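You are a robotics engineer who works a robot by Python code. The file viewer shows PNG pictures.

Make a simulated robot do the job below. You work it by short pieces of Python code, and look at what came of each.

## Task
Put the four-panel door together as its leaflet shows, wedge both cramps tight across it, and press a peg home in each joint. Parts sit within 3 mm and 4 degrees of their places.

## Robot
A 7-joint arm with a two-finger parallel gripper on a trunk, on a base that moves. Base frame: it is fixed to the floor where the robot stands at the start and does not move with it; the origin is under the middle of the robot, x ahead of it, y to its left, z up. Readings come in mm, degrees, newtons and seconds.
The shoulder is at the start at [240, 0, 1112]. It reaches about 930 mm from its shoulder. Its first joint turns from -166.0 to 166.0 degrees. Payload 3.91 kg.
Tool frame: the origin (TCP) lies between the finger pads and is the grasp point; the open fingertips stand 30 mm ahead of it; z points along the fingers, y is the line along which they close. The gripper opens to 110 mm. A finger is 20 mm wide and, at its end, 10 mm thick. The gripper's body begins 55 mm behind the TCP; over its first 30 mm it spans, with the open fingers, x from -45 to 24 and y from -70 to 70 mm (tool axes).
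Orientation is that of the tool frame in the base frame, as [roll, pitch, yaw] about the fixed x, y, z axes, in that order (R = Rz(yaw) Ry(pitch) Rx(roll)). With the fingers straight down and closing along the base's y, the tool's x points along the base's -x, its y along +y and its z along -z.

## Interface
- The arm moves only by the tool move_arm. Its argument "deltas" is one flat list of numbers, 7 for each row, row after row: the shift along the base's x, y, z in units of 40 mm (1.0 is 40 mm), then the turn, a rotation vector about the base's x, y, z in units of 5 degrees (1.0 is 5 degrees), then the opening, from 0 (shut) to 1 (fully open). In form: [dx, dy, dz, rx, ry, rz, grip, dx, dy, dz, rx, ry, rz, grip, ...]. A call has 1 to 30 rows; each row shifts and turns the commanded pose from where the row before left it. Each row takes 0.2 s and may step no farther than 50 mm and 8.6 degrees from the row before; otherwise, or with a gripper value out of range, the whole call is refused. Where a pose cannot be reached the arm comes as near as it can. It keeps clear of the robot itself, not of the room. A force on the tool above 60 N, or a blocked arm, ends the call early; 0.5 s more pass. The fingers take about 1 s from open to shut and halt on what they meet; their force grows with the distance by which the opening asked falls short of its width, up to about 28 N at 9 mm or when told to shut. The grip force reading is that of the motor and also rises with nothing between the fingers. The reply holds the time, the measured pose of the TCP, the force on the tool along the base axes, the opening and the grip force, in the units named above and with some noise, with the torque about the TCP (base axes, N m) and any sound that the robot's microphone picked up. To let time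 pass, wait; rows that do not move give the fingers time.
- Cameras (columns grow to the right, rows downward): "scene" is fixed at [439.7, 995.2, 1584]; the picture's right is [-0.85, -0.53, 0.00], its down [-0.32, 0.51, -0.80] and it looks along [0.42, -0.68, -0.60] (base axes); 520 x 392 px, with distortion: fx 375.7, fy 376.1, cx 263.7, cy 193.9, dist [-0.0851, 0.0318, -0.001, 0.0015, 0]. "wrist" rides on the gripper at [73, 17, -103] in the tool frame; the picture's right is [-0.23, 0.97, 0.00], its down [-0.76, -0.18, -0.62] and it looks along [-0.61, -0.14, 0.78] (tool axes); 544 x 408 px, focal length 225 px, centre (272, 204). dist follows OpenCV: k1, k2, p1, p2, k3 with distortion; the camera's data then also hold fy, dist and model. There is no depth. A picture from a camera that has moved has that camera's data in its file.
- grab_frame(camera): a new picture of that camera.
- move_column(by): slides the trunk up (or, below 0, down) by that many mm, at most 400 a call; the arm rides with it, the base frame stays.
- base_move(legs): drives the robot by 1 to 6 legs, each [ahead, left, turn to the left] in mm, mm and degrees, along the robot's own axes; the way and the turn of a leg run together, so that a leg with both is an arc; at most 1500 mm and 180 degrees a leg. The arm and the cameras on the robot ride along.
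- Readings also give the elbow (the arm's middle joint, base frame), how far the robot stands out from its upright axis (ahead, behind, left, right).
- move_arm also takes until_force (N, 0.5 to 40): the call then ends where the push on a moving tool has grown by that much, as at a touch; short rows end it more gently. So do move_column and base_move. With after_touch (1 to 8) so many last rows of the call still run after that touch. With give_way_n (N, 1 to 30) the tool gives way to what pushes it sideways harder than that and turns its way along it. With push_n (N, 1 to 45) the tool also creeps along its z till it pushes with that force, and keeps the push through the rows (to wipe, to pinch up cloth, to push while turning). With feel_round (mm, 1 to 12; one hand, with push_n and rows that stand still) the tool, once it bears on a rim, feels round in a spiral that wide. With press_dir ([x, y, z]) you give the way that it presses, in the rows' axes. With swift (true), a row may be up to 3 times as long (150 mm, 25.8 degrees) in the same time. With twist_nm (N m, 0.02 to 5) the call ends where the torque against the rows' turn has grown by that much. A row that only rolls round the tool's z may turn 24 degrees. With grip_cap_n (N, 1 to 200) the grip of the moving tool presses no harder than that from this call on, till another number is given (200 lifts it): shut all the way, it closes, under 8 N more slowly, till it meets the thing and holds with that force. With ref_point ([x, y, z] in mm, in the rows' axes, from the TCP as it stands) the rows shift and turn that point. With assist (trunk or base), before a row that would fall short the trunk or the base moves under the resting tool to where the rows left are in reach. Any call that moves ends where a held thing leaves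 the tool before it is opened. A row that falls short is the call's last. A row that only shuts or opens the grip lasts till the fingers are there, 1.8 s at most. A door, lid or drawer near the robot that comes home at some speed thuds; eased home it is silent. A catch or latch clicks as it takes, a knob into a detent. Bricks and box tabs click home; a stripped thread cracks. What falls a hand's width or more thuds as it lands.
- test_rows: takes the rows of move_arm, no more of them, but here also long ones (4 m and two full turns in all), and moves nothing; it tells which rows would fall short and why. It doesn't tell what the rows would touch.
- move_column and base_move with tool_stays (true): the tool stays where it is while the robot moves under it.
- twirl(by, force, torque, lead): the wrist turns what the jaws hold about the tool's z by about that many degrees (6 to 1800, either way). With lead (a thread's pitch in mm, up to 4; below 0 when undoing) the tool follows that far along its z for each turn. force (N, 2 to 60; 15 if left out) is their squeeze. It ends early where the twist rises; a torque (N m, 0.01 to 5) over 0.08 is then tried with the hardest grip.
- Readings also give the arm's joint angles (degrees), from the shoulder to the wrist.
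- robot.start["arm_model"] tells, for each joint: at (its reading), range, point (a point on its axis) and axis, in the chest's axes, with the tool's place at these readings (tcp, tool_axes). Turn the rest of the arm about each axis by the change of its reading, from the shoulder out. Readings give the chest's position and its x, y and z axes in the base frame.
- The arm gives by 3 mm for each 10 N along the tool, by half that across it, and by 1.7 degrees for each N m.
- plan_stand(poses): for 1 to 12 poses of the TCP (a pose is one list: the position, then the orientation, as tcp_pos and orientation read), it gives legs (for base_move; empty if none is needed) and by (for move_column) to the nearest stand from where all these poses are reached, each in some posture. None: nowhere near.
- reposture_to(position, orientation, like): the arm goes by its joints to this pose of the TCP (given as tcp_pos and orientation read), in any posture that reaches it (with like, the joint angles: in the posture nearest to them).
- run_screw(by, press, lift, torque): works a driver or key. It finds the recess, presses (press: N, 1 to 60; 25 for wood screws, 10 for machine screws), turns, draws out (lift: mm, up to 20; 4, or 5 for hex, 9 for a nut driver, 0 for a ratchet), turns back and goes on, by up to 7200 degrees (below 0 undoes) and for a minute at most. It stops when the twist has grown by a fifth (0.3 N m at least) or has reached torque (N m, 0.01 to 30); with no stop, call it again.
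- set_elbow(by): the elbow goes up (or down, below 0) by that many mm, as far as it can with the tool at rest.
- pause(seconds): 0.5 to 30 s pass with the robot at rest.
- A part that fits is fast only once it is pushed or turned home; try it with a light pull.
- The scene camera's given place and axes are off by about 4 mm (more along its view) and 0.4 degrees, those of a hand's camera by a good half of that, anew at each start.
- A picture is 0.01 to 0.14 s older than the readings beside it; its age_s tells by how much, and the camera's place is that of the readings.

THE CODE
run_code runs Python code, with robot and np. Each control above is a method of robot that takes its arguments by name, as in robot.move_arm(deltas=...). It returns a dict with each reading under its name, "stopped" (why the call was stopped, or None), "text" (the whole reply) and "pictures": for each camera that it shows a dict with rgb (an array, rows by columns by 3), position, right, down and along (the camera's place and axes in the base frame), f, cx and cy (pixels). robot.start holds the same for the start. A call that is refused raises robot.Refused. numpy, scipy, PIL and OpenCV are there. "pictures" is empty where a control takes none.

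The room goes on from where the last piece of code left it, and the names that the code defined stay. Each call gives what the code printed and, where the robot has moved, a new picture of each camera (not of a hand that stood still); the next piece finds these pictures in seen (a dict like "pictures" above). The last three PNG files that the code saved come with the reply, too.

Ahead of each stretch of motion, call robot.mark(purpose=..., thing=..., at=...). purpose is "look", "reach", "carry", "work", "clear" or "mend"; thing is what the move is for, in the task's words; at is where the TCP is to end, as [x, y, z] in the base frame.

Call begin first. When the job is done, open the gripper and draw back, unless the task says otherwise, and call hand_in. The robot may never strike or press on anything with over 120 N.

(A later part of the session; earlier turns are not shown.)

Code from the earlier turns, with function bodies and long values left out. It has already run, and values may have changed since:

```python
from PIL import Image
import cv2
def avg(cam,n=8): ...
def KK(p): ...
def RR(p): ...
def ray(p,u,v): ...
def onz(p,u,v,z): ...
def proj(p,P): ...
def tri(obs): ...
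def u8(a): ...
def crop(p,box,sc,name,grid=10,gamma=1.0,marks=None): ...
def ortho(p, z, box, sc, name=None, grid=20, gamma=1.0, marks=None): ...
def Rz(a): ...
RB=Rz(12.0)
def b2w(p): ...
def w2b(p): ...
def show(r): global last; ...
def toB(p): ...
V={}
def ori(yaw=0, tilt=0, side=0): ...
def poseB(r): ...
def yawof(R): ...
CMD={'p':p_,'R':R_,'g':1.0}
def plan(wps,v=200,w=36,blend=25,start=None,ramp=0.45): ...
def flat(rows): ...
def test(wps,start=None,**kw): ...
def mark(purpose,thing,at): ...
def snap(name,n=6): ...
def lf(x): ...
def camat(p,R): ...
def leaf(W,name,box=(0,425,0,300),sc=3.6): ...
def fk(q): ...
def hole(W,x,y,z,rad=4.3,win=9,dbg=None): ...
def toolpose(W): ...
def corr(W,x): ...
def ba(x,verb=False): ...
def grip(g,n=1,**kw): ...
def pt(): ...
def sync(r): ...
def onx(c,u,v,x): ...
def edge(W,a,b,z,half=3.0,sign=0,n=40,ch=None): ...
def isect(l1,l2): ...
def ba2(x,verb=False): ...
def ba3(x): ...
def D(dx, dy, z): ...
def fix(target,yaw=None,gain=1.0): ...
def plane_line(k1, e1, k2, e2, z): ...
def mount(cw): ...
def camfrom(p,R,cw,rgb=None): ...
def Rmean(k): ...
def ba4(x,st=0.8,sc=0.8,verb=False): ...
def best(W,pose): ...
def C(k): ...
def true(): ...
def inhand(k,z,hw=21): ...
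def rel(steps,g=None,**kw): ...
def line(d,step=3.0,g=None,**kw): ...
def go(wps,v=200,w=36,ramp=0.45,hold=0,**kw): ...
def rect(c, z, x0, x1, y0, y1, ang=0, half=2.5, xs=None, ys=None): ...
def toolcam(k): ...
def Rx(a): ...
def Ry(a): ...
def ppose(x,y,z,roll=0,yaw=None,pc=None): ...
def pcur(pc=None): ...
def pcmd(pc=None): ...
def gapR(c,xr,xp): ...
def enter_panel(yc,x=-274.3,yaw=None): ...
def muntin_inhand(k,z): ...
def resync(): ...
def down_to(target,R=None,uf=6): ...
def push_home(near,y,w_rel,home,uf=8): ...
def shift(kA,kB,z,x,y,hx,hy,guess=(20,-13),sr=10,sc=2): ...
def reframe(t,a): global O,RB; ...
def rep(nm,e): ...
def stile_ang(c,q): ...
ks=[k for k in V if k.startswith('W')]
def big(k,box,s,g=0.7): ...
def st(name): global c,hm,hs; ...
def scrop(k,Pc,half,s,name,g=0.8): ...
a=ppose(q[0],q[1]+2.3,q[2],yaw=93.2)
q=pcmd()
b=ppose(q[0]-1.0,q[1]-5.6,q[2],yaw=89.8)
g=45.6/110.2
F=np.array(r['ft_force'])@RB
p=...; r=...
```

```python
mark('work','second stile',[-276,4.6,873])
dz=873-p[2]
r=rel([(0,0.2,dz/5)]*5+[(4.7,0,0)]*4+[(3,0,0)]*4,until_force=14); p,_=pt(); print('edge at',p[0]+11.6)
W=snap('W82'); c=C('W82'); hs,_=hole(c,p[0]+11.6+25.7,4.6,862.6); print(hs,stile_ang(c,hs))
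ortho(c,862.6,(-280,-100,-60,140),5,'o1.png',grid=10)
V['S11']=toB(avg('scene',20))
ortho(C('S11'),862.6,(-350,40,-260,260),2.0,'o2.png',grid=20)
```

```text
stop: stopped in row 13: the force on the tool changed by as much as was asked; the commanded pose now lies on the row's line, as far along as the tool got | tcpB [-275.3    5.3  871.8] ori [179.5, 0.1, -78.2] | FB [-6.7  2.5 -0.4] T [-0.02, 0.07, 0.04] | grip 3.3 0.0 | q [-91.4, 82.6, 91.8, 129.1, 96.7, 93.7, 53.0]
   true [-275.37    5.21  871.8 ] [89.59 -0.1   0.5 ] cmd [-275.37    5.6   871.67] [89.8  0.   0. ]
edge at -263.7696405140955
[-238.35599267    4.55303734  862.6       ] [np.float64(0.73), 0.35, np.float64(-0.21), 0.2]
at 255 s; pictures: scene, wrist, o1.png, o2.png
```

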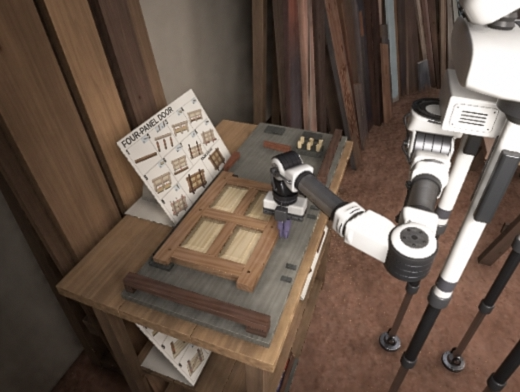

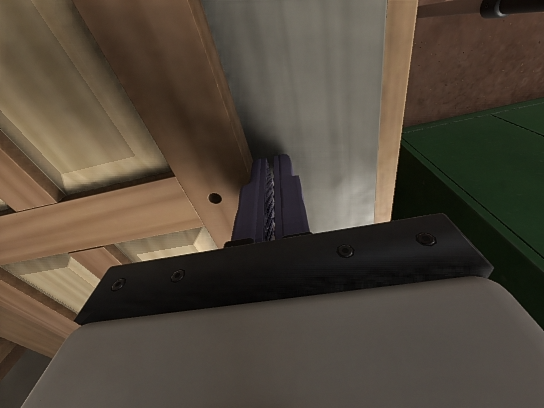

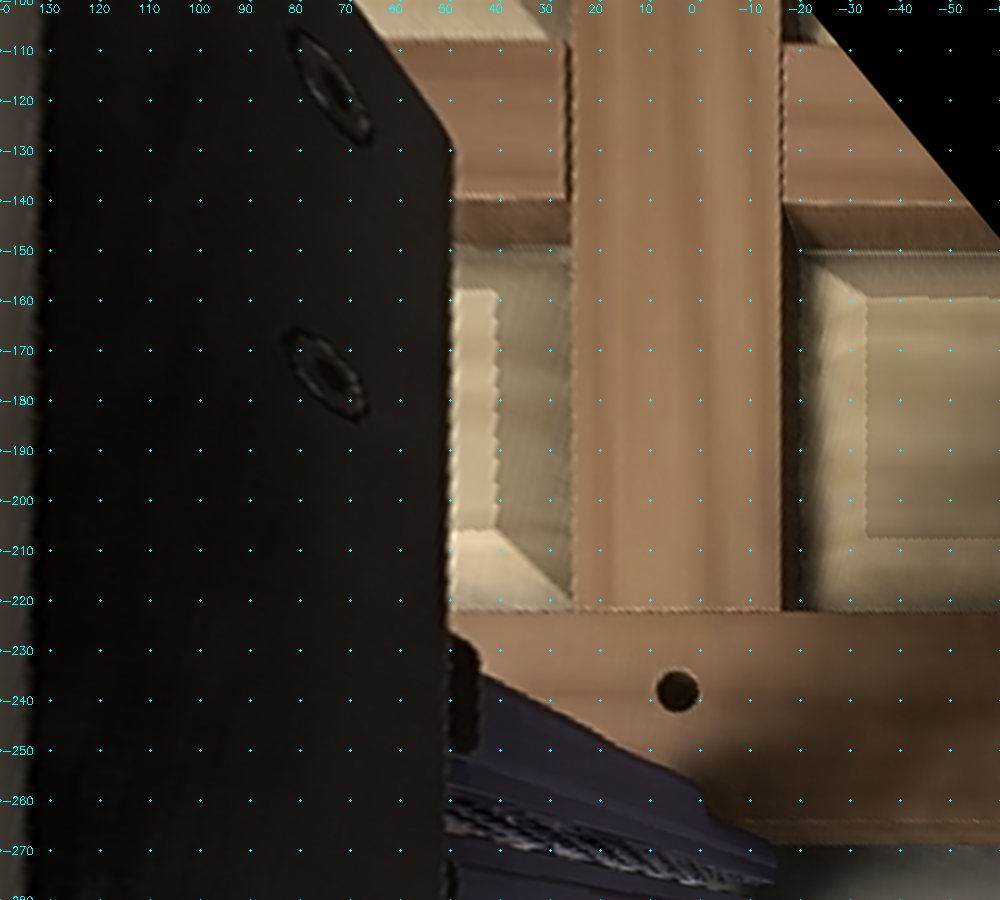

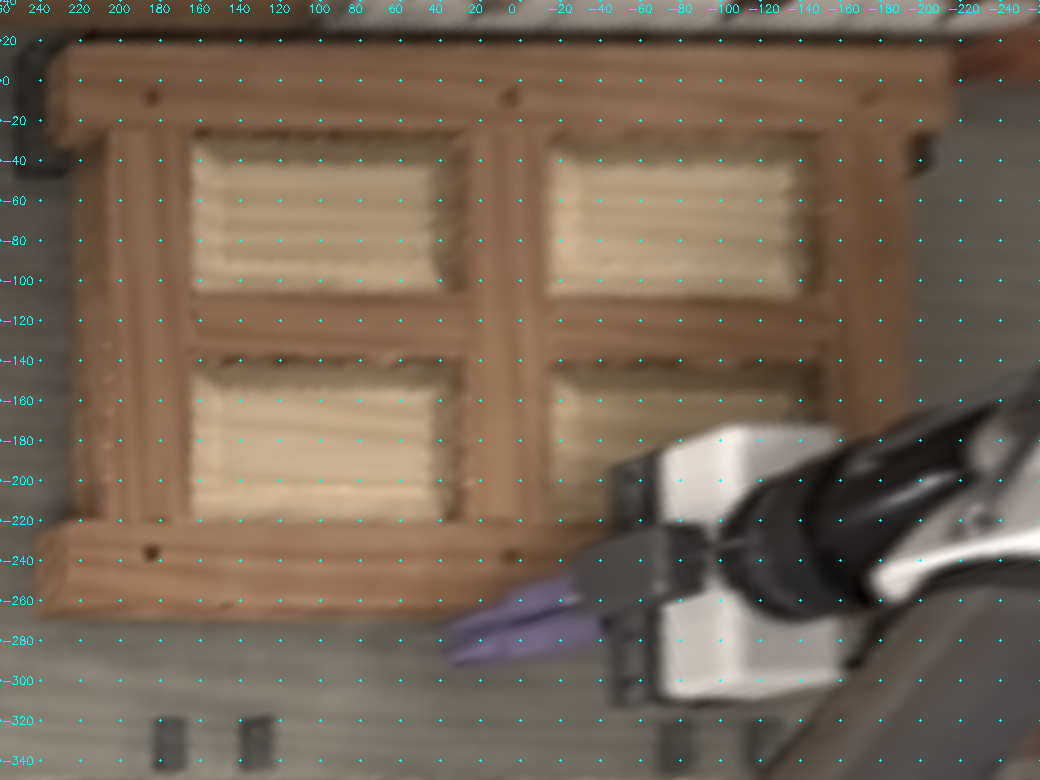

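```python
V['S11']=toB(avg('scene',30))
a=ortho(C('S11'),881,(-380,80,270,370),2.4,grid=20,gamma=0.7)
b=ortho(C('S11'),838.5,(-380,80,270,370),2.4,grid=20,gamma=0.7)
d=ortho(C('S11'),862,(-380,80,270,370),2.4,grid=20,gamma=0.7)
Image.fromarray(np.hstack([a,d,b])).save('o1.png')
Image.fromarray(big('W3',(0,0,544,260),2.4)).save('o2.png')
ims=[cv2.putText(cv2.resize(u8(255*(V[k]['rgb']/255)**0.7),(204,153)).copy(),k,(4,16),0,0.6,(0,255,255),2) for k in ks[25:67]]
while len(ims)%7: ims.append(np.zeros_like(ims[0]))
Image.fromarray(np.vstack([np.hstack(ims[i:i+7]) for i in range(0,len(ims),7)])).save('o3.png')
```

```text
at 255 s; pictures: o1.png, o2.png, o3.png
```

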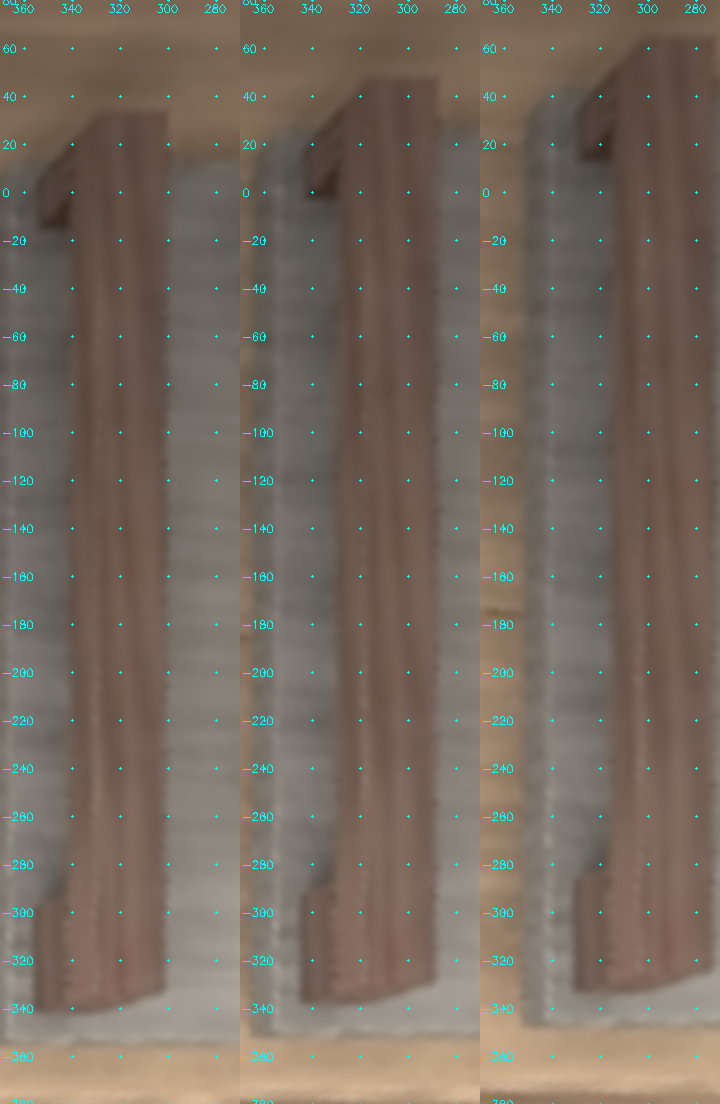

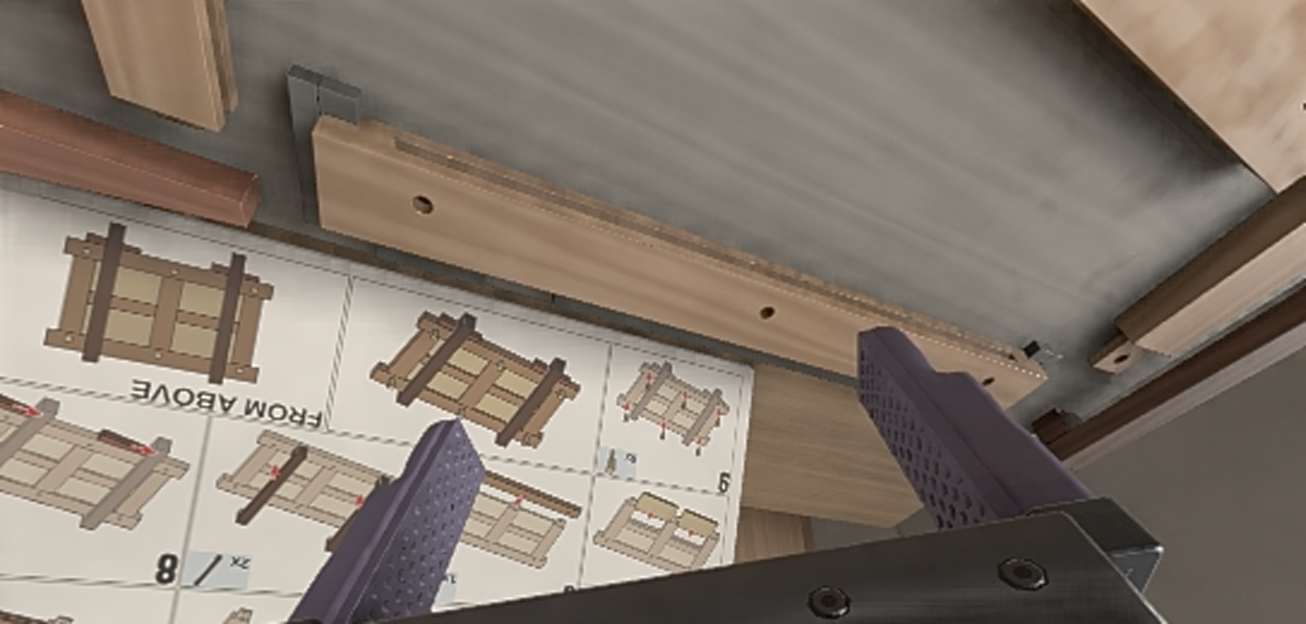

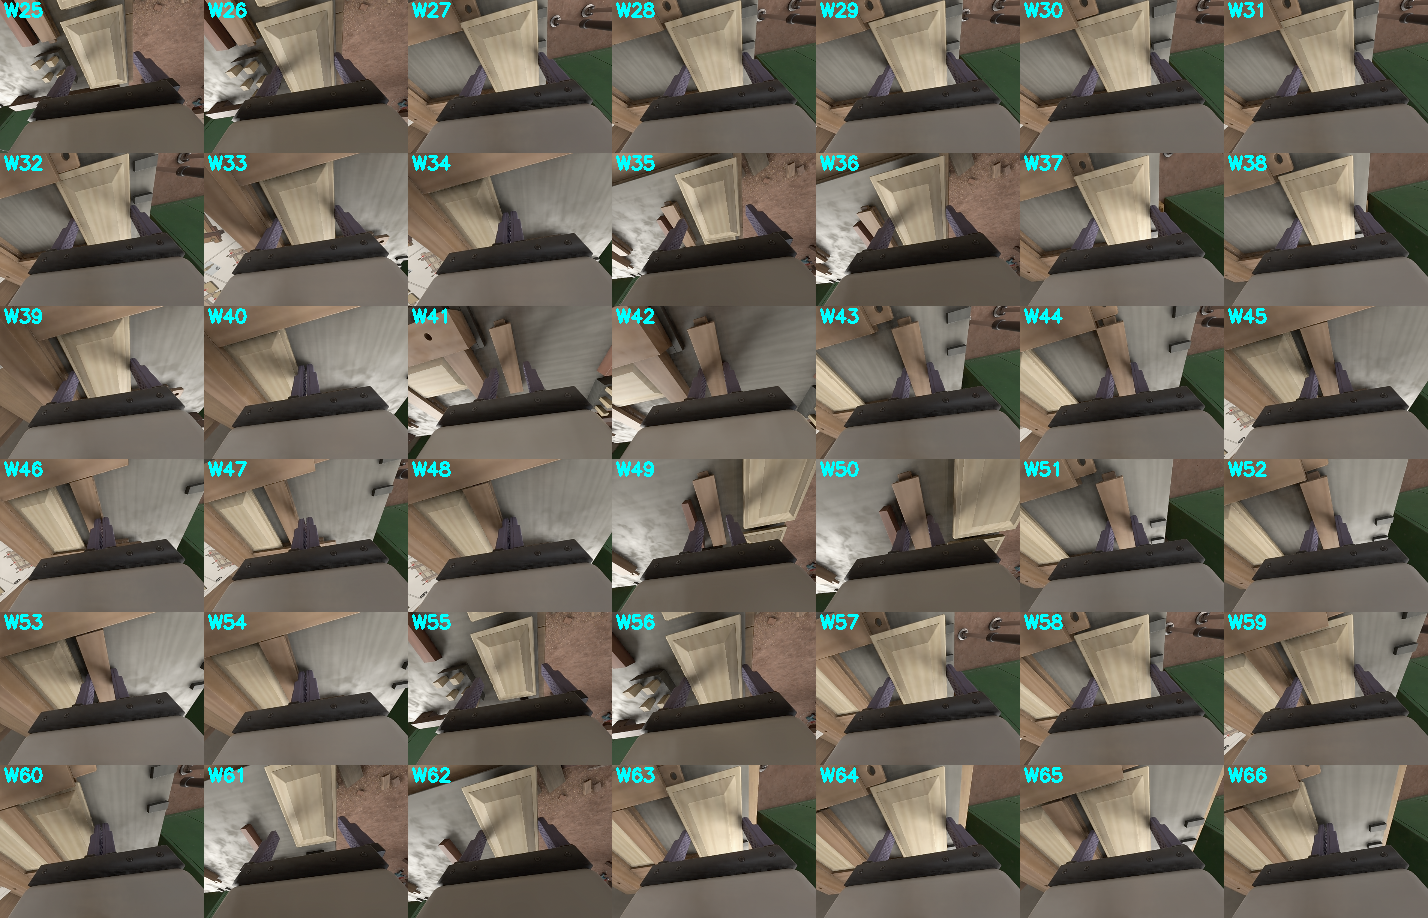

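```python
c3=C('W3'); print(c3['position'])
ortho(c3,846.5,(-50,60,-260,-20),5,'o1.png',grid=10,gamma=0.55)
Image.fromarray(np.rot90(big('W2',(90,0,470,200),3.4,g=1.0),2).copy()).save('o2.png')
scrop('S11',[-310,315,860],30,14,'o3.png')
```

```text
[-165.48184184 -151.46335172 1100.99595801]
at 255 s; pictures: o1.png, o2.png, o3.png
```

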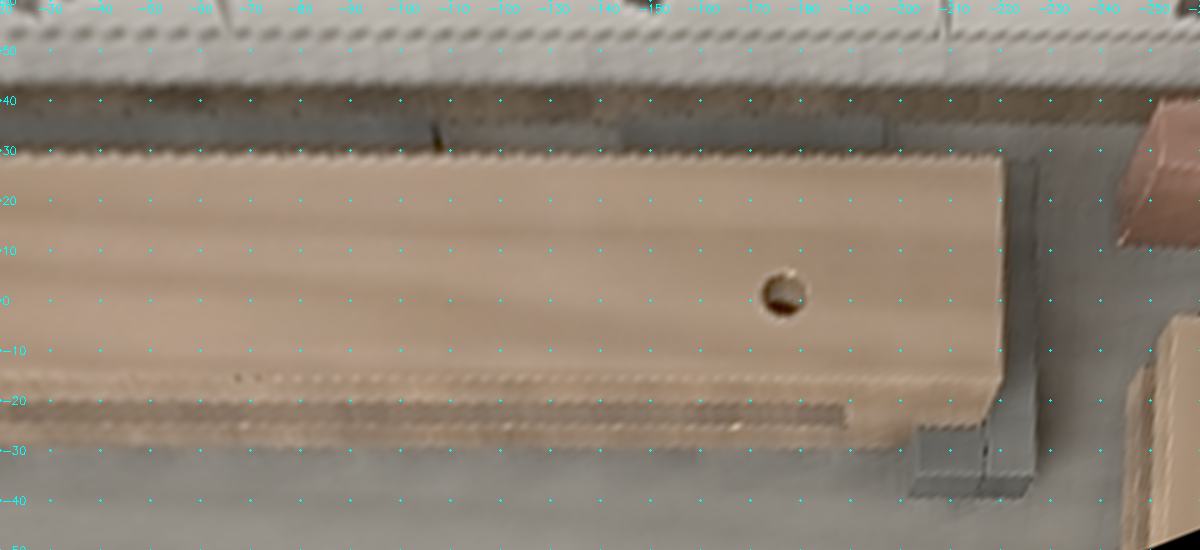

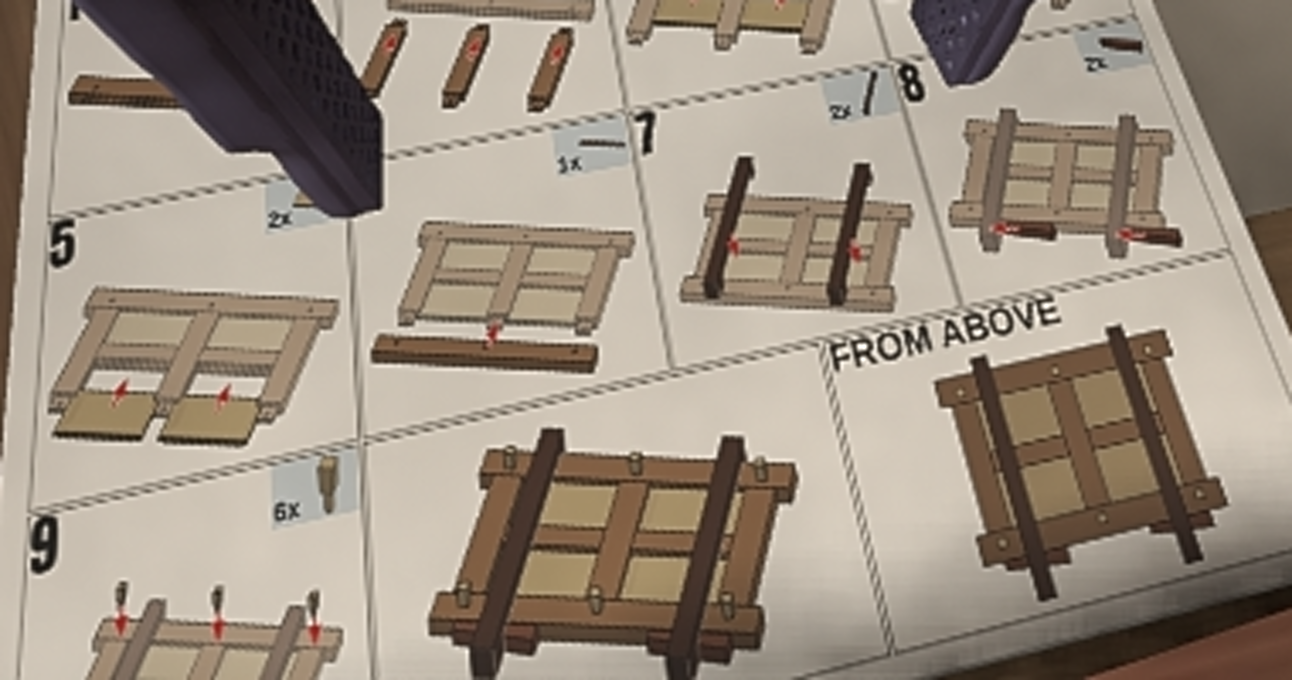

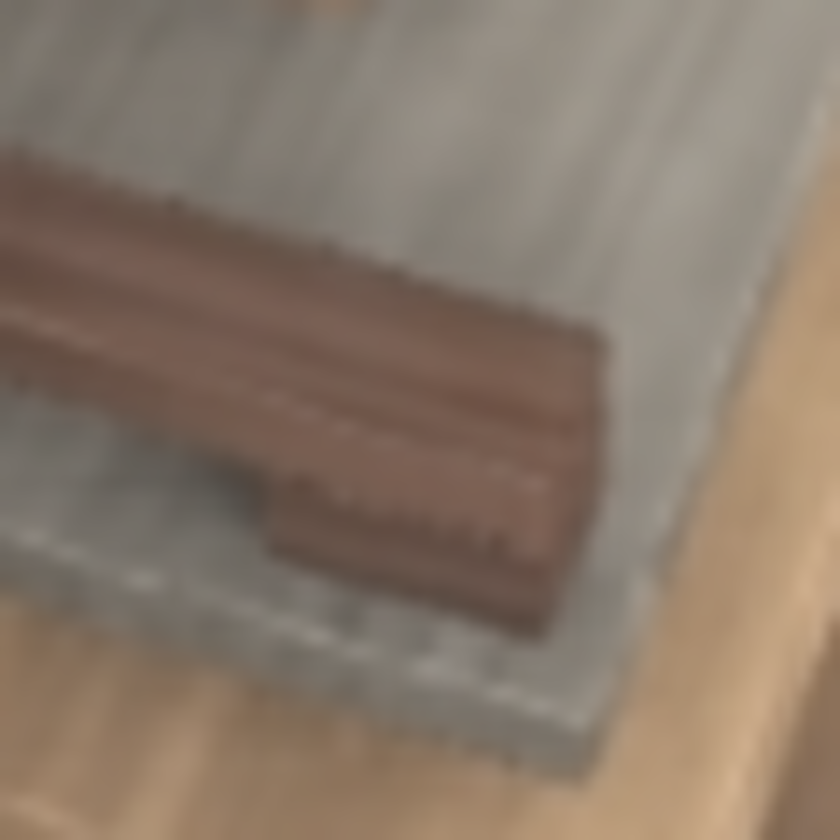

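```python
resync(); p=CMD['p'].copy()
for yw in (0.2,180.2):
    wps=[(p+[-5,0,3],None,None,50),(p+[-6,0,45],None,0.1,130),([-200,170,945],ori((90+yw)/2),0.3),([-159,315,945],ori(yw),0.47),([-159,315,928],None,None,80)]
    t=test(wps+[([-159,315,893],None,None),([-159,136,930],None,None)],w=50)
```

```text
21 rows: would fall short: row 12, 13, 14, 15, 16, 17, 18 (row 12: joint 7 at its end (1 is at the shoulder); short by 16.0 mm and 5.0 degrees; another posture of the arm reaches the last pose; with assist the robot looks for a place from which the rows are in reach)
21 rows: every row is in reach
at 255 s; pictures: scene, wrist
```

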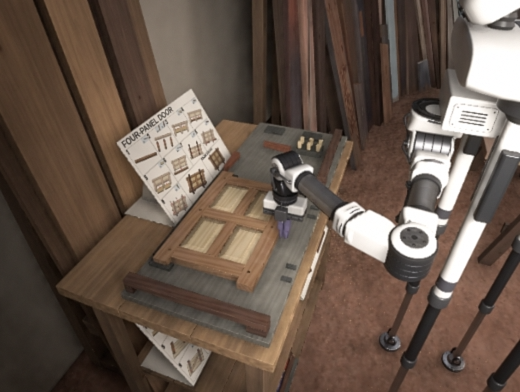

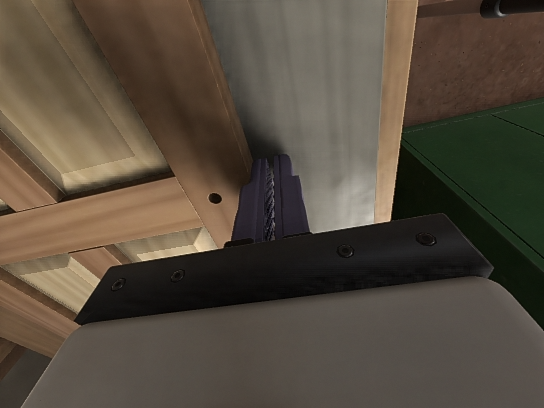

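```python
mark('reach','left cramp',[-159,315,894])
yw=180.0
wps=[(p+[-5,0,3],None,None,50),(p+[-6,0,45],None,0.1,130),([-200,170,945],ori((90+yw)/2),0.3),([-159,315,945],ori(yw),0.47),([-159,315,928],None,None,80)]
r=go(wps,w=40); pt()
W=snap('W83'); c=C('W83')
ortho(c,881,(-380,-40,240,400),3,'o1.png',grid=20,gamma=0.7)
```

```text
stop: None | tcpB [-157.5  314.2  928.9] ori [-179.6, -0.4, 12.1] | FB [0.3 0.3 0.1] T [-0.01, 0.0, -0.01] | grip 51.9 0.2 | q [-77.7, 89.1, 84.3, 62.5, 93.9, 94.3, 15.7]
   rows 17
   true [-158.16  313.66  928.23] [179.93   0.38  -0.4 ] cmd [-159.  315.  928.] [180.   0.   0.]
at 259 s; pictures: scene, wrist, o1.png
```

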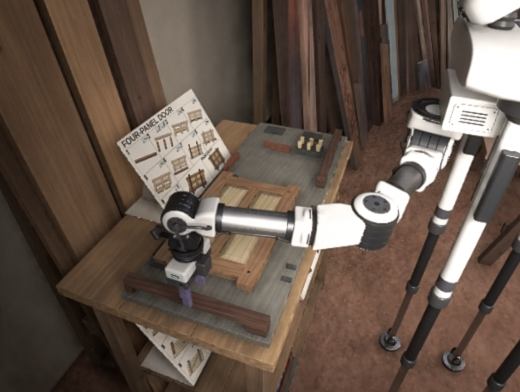

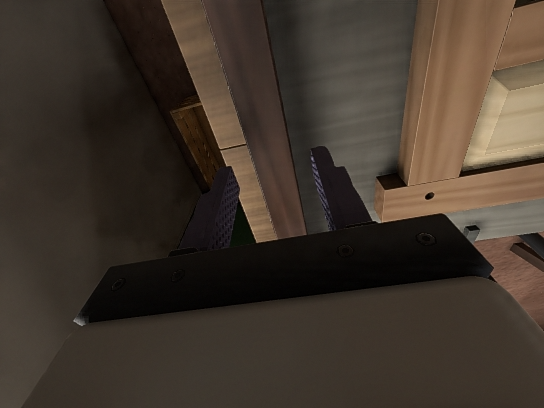

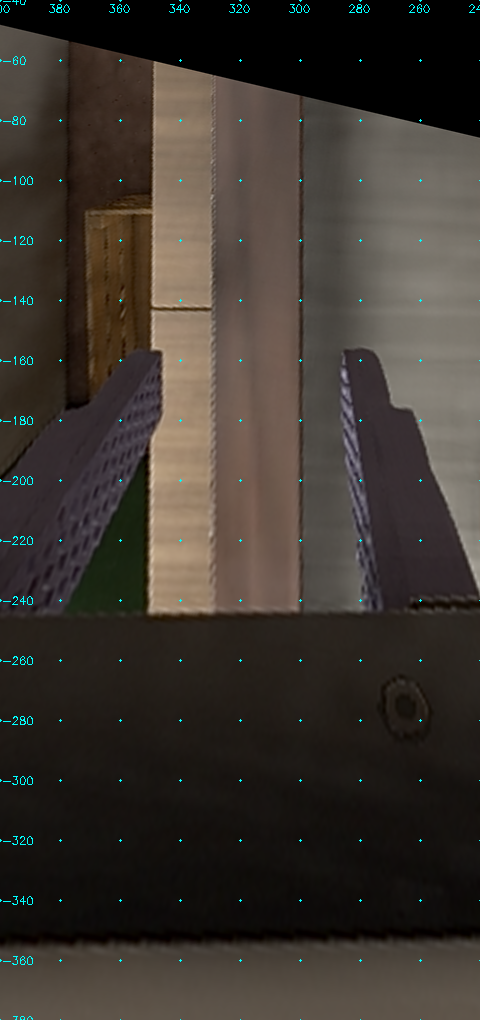

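```python
e1=edge(c,(-80,300.5),(-235,300.5),881,half=3,ch=[1,-1,0]); e2=edge(c,(-80,328.5),(-235,328.5),881,half=3); print(e1,e2)
r=down_to([-159,314.4,895.5],ori(180.0),uf=6); pt()
if not r['stopped']:
    r=grip(0.0); pt()
    W=snap('W84'); c=C('W84')
    for z in (878,881,884):
        e1=edge(c,(-85,300.5),(-195,300.5),z,half=3,ch=[1,-1,0]); e2=edge(c,(-85,328.5),(-195,328.5),z,half=3); print(z,e1,e2)
    V['S12']=toB(avg('scene',20))
    a=ortho(C('S12'),881,(-380,80,270,370),2.4,grid=20,gamma=0.7)
    b=ortho(C('S12'),838.5,(-380,80,270,370),2.4,grid=20,gamma=0.7)
    Image.fromarray(np.hstack([a,b])).save('o1.png')
```

```text
(array([-80.        , 299.04422773]), array([-235.        ,  300.37245744]), 0.14565696714033222) (array([-80.        , 329.69529792]), array([-235.        ,  328.99061844]), 0.3180687045052814)
   d [ -0.84   0.74 -32.73]
stop: None | tcpB [-157.   314.5  894.6] ori [-179.5, 0.2, 12.3] | FB [-0.6  0.1 -0.1] T [-0.01, -0.01, 0.03] | grip 51.9 0.0 | q [-77.5, 86.8, 86.0, 62.2, 95.1, 92.2, 16.0]
   rows 8
   true [-157.49  314.81  895.14] [179.96  -0.21  -0.41] cmd [-159.   314.4  895.5] [180.   0.   0.]
stop: None | tcpB [-157.1  314.7  894.7] ori [-179.9, 0.1, 12.1] | FB [-0.1 -0.3  0.9] T [-0.05, 0.03, 0.04] | grip 29.7 27.7 | q [-77.5, 86.8, 85.8, 62.0, 94.9, 92.2, 16.2]
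   true [-158.12  315.01  894.81] [179.89  -0.05  -0.05] cmd [-159.   314.4  895.5] [180.   0.   0.]
878 (array([-85.        , 299.27765218]), array([-195.        ,  301.18436203]), 0.14565789851485944) (array([-85.        , 330.29828546]), array([-195.        ,  330.20697386]), 0.04882933848129345)
881 (array([-85.        , 299.24905237]), array([-195.        ,  301.12099471]), 0.11401034924682396) (array([-85.        , 329.55526098]), array([-195.        ,  329.34325764]), 0.09638085757626269)
884 (array([-85.        , 299.24816862]), array([-195.        ,  301.07403595]), 0.09907377881498436) (array([-85.        , 328.74311511]), array([-195.        ,  328.43416558]), 0.0757116316356121)
at 262 s; pictures: scene, wrist, o1.png
```

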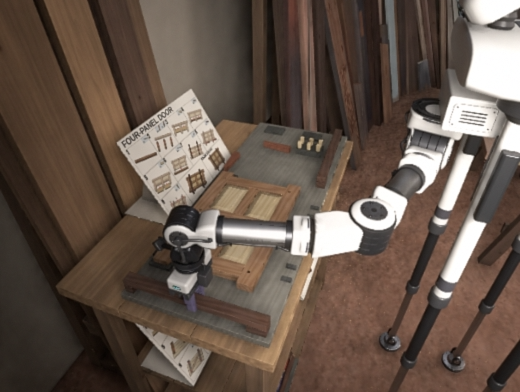

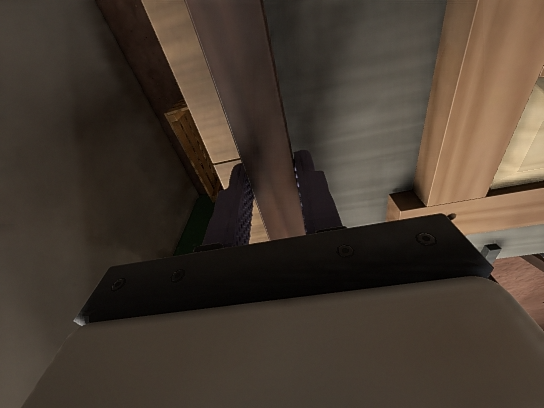

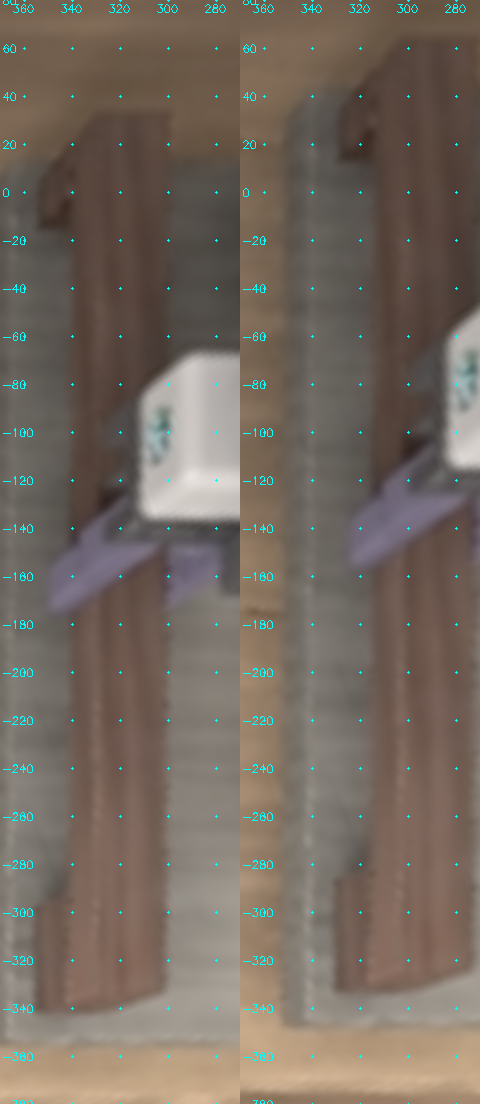

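```python
resync(); p=CMD['p'].copy()
mark('carry','left cramp',[-153.5,135.7,896.4])
wps=[(p+[0,0,30],None,0,90),(p+[2,-25,48],None,0),([-147.5,160,943],ori(179.8),0,170),([-147.5,135.7,936],None,0,90),([-147.5,135.7,924],None,0,60)]
r=go(wps); pt()
W=snap('W85'); c=C('W85')
ortho(c,862.6,(-340,-40,40,240),3,'o1.png',grid=20,gamma=0.7)
V['S13']=toB(avg('scene',20))
Image.fromarray(u8(V['S13']['rgb'])[140:350,100:340]).resize((1200,1050),Image.LANCZOS).save('s.png')
```

```text
stop: None | tcpB [-148.4  137.4  926.3] ori [-179.8, 0.1, 12.1] | FB [ 0.8 -0.1 -1.9] T [0.01, 0.01, 0.0] | grip 29.7 28.5 | q [-79.1, 87.6, 84.4, 93.0, 92.2, 95.8, -13.3]
   rows 11
   true [-148.68  137.14  925.88] [179.8   -0.11  -0.09] cmd [-147.5  135.7  924. ] [179.8   0.    0. ]
at 264 s; pictures: scene, wrist, o1.png, s.png
```

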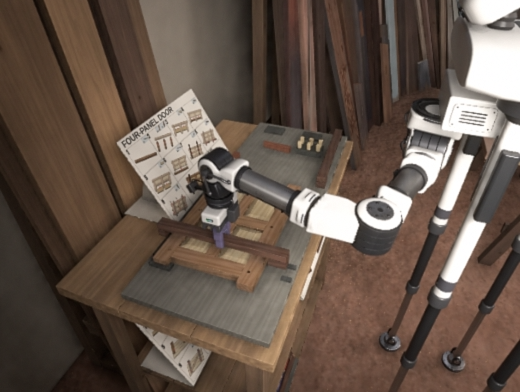

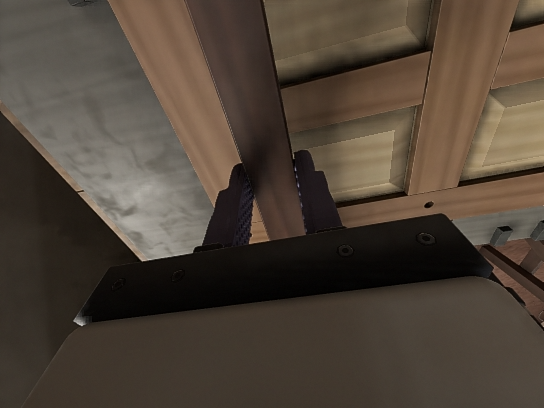

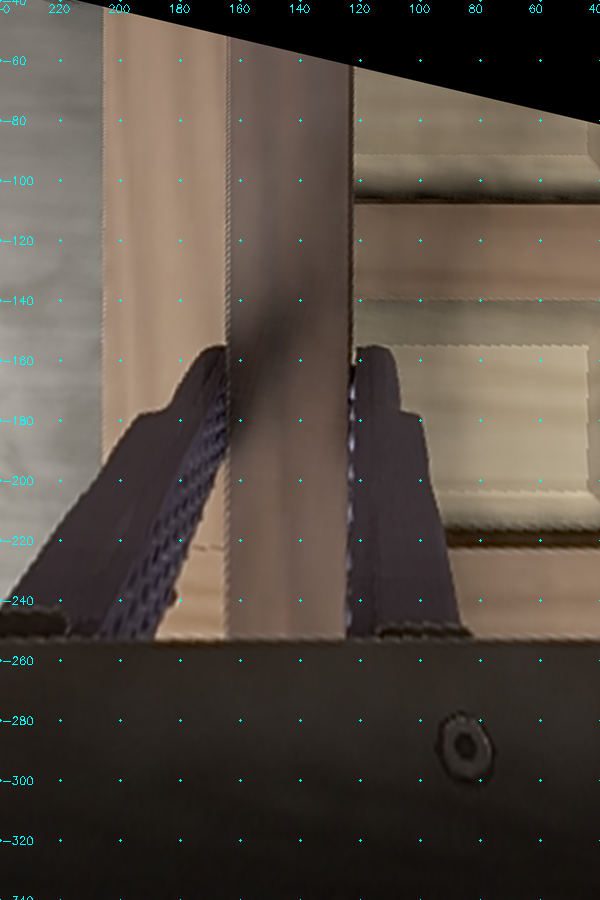

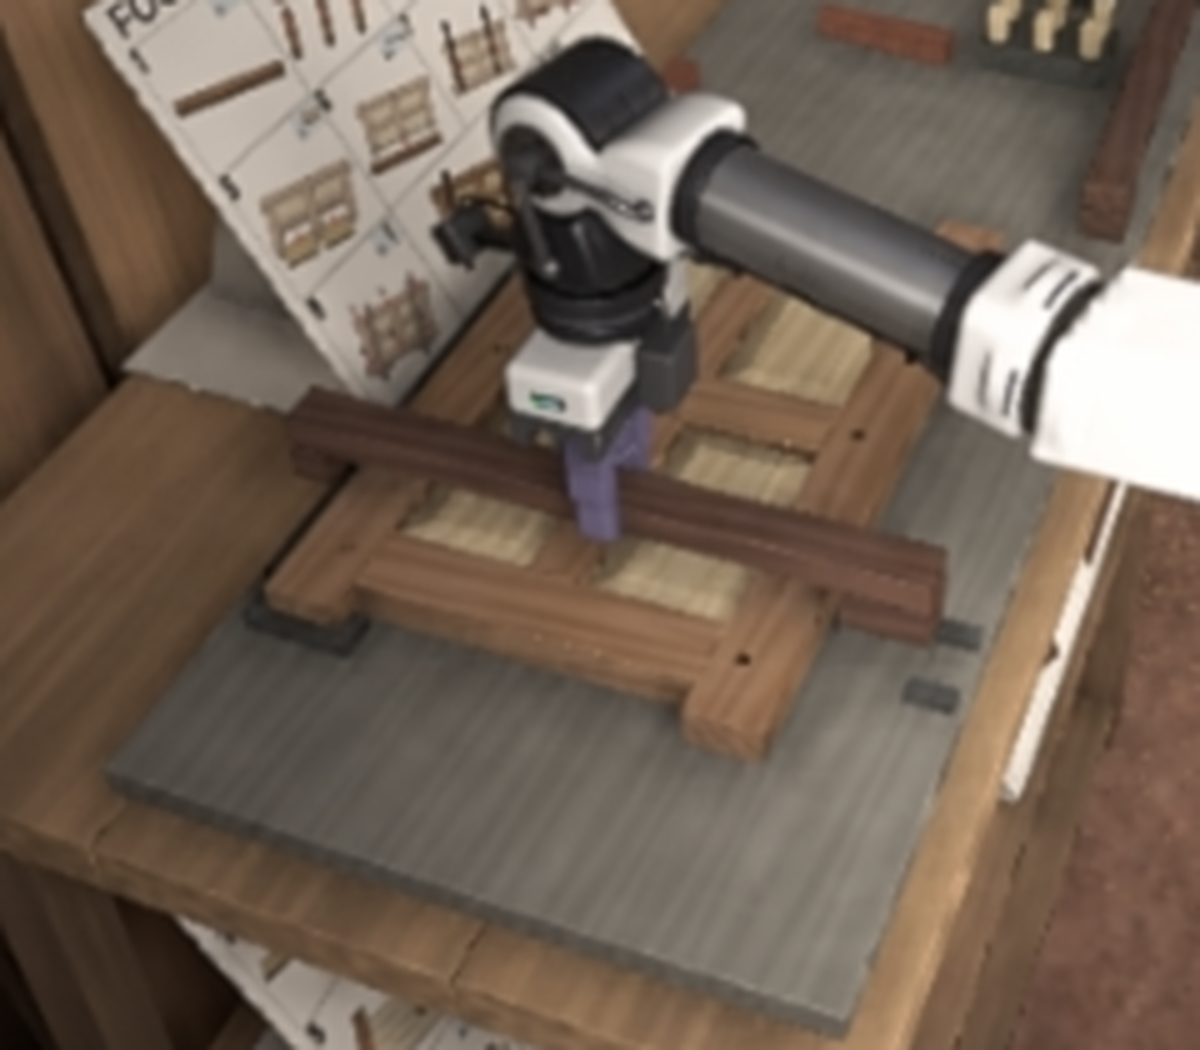

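```python
r=down_to([-148.3,135.6,894.5],ori(179.8),uf=6); pt()
V['S14']=toB(avg('scene',20))
Image.fromarray(u8(V['S14']['rgb'])[140:350,100:340]).resize((1200,1050),Image.LANCZOS).save('s.png')
```

```text
d [  0.38  -1.54 -31.38]
stop: stopped in row 8: the force on the tool changed by as much as was asked; the commanded pose now lies on the row's line, as far along as the tool got | tcpB [-147.1  136.9  895.9] ori [-179.8, 0.1, 12.2] | FB [-1.   0.6  0.6] T [0.02, -0.15, -0.02] | grip 29.7 28.1 | q [-79.2, 85.6, 86.8, 93.1, 94.3, 93.5, -13.2]
   rows 8
   true [-147.02  136.02  896.08] [179.97  -0.06  -0.14] cmd [-147.02  136.02  896.08] [179.97  -0.06  -0.14]
at 267 s; pictures: scene, wrist, s.png
```

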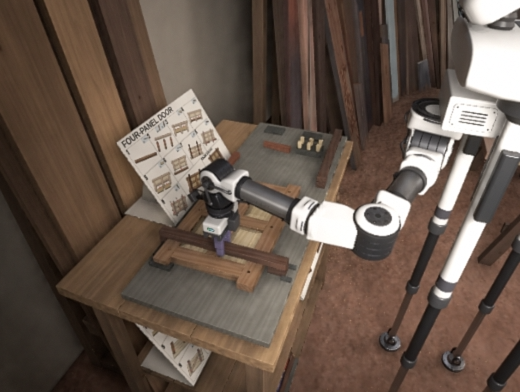

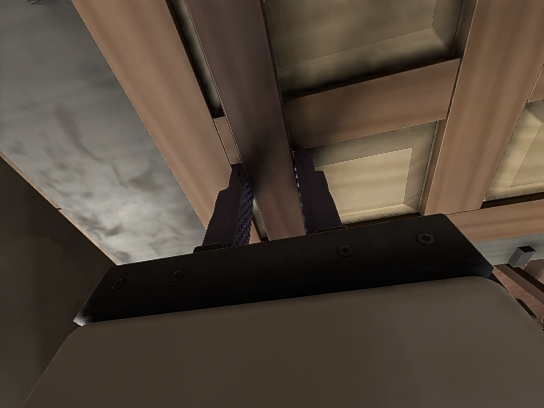

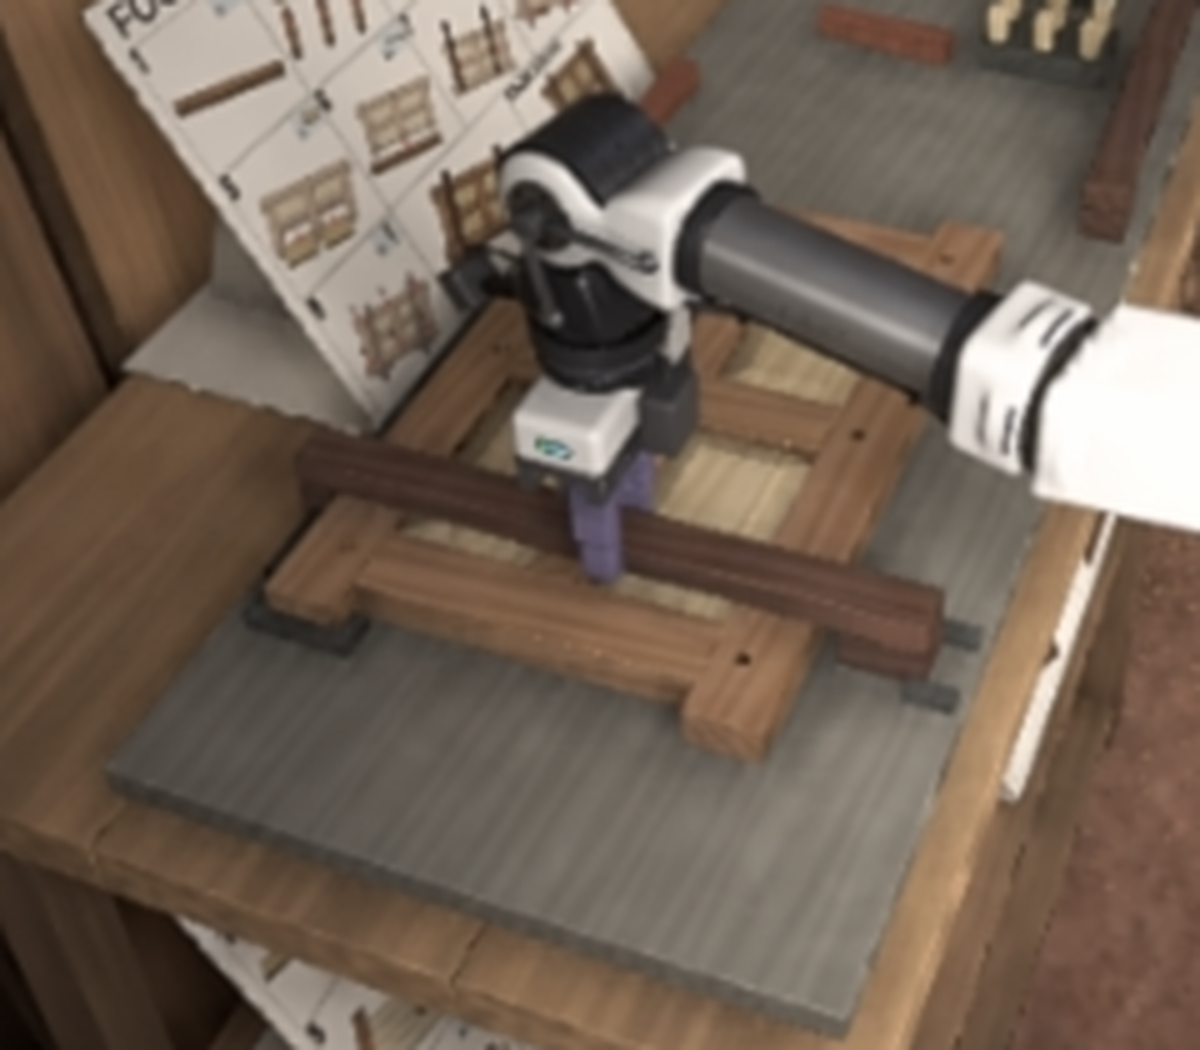

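```python
mark('work','left cramp',[-153.5,135.7,896.4])
r=rel([(-1.7,-0.3,0.4)]+[(-1.7,0,0)]*4,until_force=5); pt()
V['S15']=toB(avg('scene',20))
a=ortho(C('S15'),862.6,(-380,80,90,230),2.4,grid=20,gamma=0.7)
b=ortho(C('S15'),840,(-380,80,90,230),2.4,grid=20,gamma=0.7)
d=ortho(C('S15'),880,(-380,80,90,230),2.4,grid=20,gamma=0.7)
Image.fromarray(np.hstack([d,a,b])).save('o1.png')
```

```text
stop: stopped in row 5: the force on the tool changed by as much as was asked; the commanded pose now lies on the row's line, as far along as the tool got | tcpB [-152.   134.   895.6] ori [-179.8, 0.0, 12.2] | FB [ 0.6  0.2 -1.2] T [0.02, -0.08, 0.03] | grip 29.7 28.3 | q [-80.2, 85.6, 86.8, 94.4, 94.3, 93.5, -13.6]
   true [-151.92  134.86  895.92] [179.93   0.07  -0.11] cmd [-151.92  135.72  896.48] [179.97  -0.06  -0.14]
at 268 s; pictures: scene, wrist, o1.png
```

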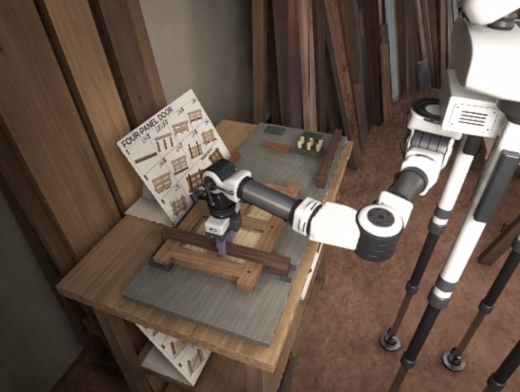

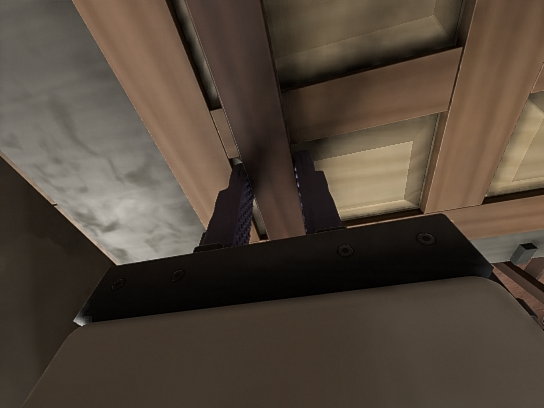

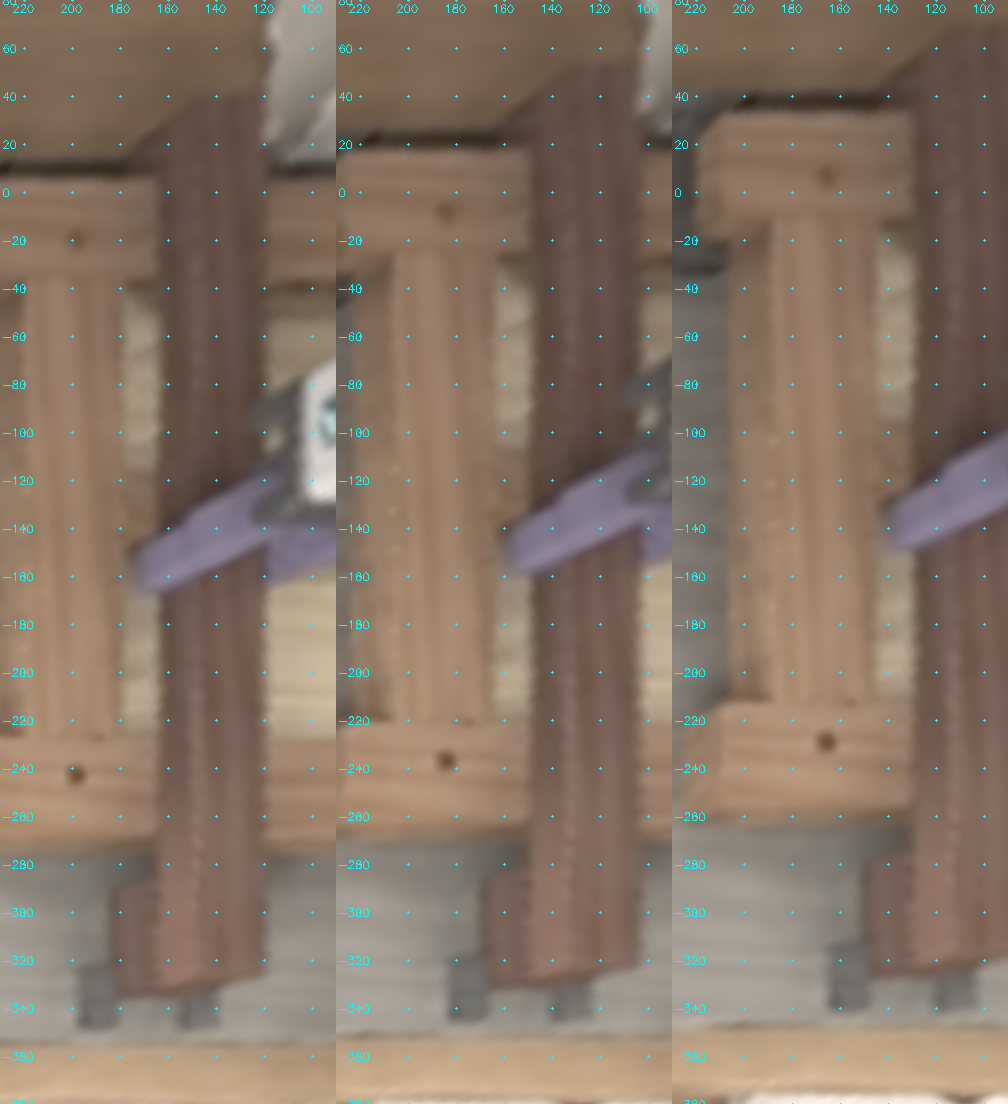

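```python
a=ortho(C('S15'),838.5,(-370,-150,-700,-220),2.6,grid=20,gamma=0.7)
b=ortho(C('S15'),878.5,(-370,-150,-700,-220),2.6,grid=20,gamma=0.7)
Image.fromarray(np.vstack([a,b])).save('o1.png')
```

```text
at 268 s; pictures: o1.png
```

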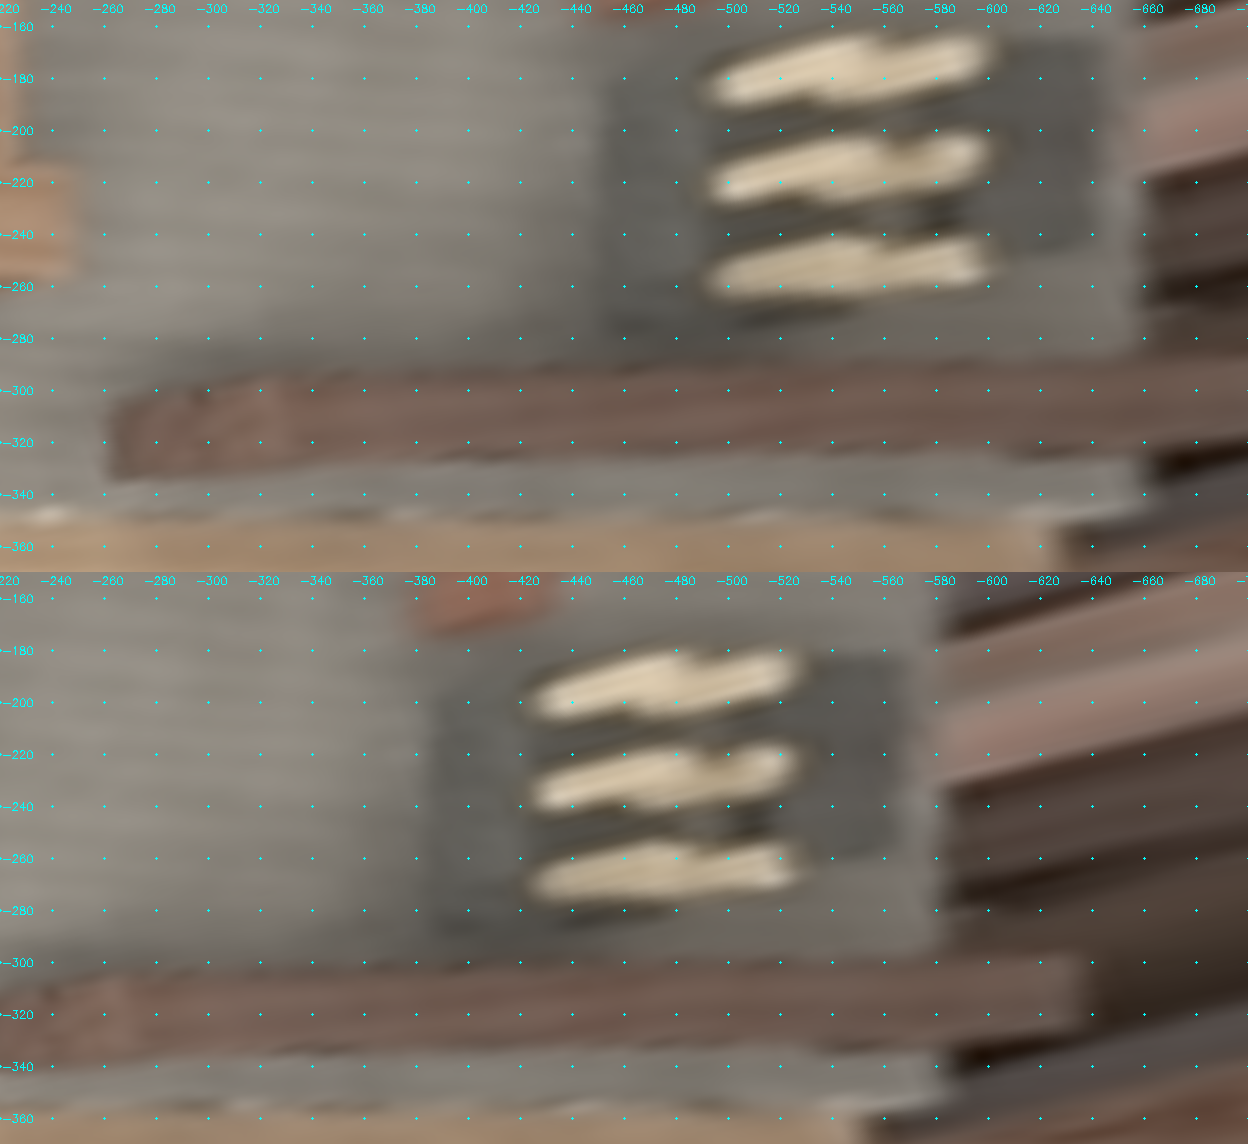

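```python
mark('clear','left cramp',[-152,135,935])
r=grip(0.42); resync(); p=CMD['p'].copy()
mark('reach','right cramp',[-316.8,-433,896])
wps=[(p+[0,0,32],None,None,90),(p+[-15,-40,55],None,None),([-300,-390,955],ori(95),0.43,260),([-316.8,-433,945],ori(90.9),0.43,120),([-316.8,-433,928],None,None,70)]
test(wps,w=40)
r=go(wps,w=40); pt()
W=snap('W86'); c=C('W86')
ortho(c,883,(-370,-150,-540,-280),4,'o1.png',grid=10,gamma=0.7)
```

```text
stop: None | tcpB [-152.5  135.6  895.8] ori [-179.8, 0.0, 12.2] | FB [-0.5  0.6  1.2] T [-0.02, -0.02, 0.03] | grip 46.5 0.1 | q [-80.1, 85.5, 86.9, 94.3, 94.4, 93.4, -13.6]
20 rows: every row is in reach
stop: None | tcpB [-318.1 -435.6  927.1] ori [179.9, 0.4, -76.8] | FB [ 0.3 -0.3 -0.6] T [-0.01, 0.02, -0.03] | grip 46.5 0.1 | q [-18.3, 89.2, 86.8, 124.5, 88.6, 93.4, -16.9]
   rows 20
   true [-318.31 -435.12  927.82] [90.95 -0.31  0.12] cmd [-316.8 -433.   928. ] [90.9  0.   0. ]
at 274 s; pictures: scene, wrist, o1.png
```

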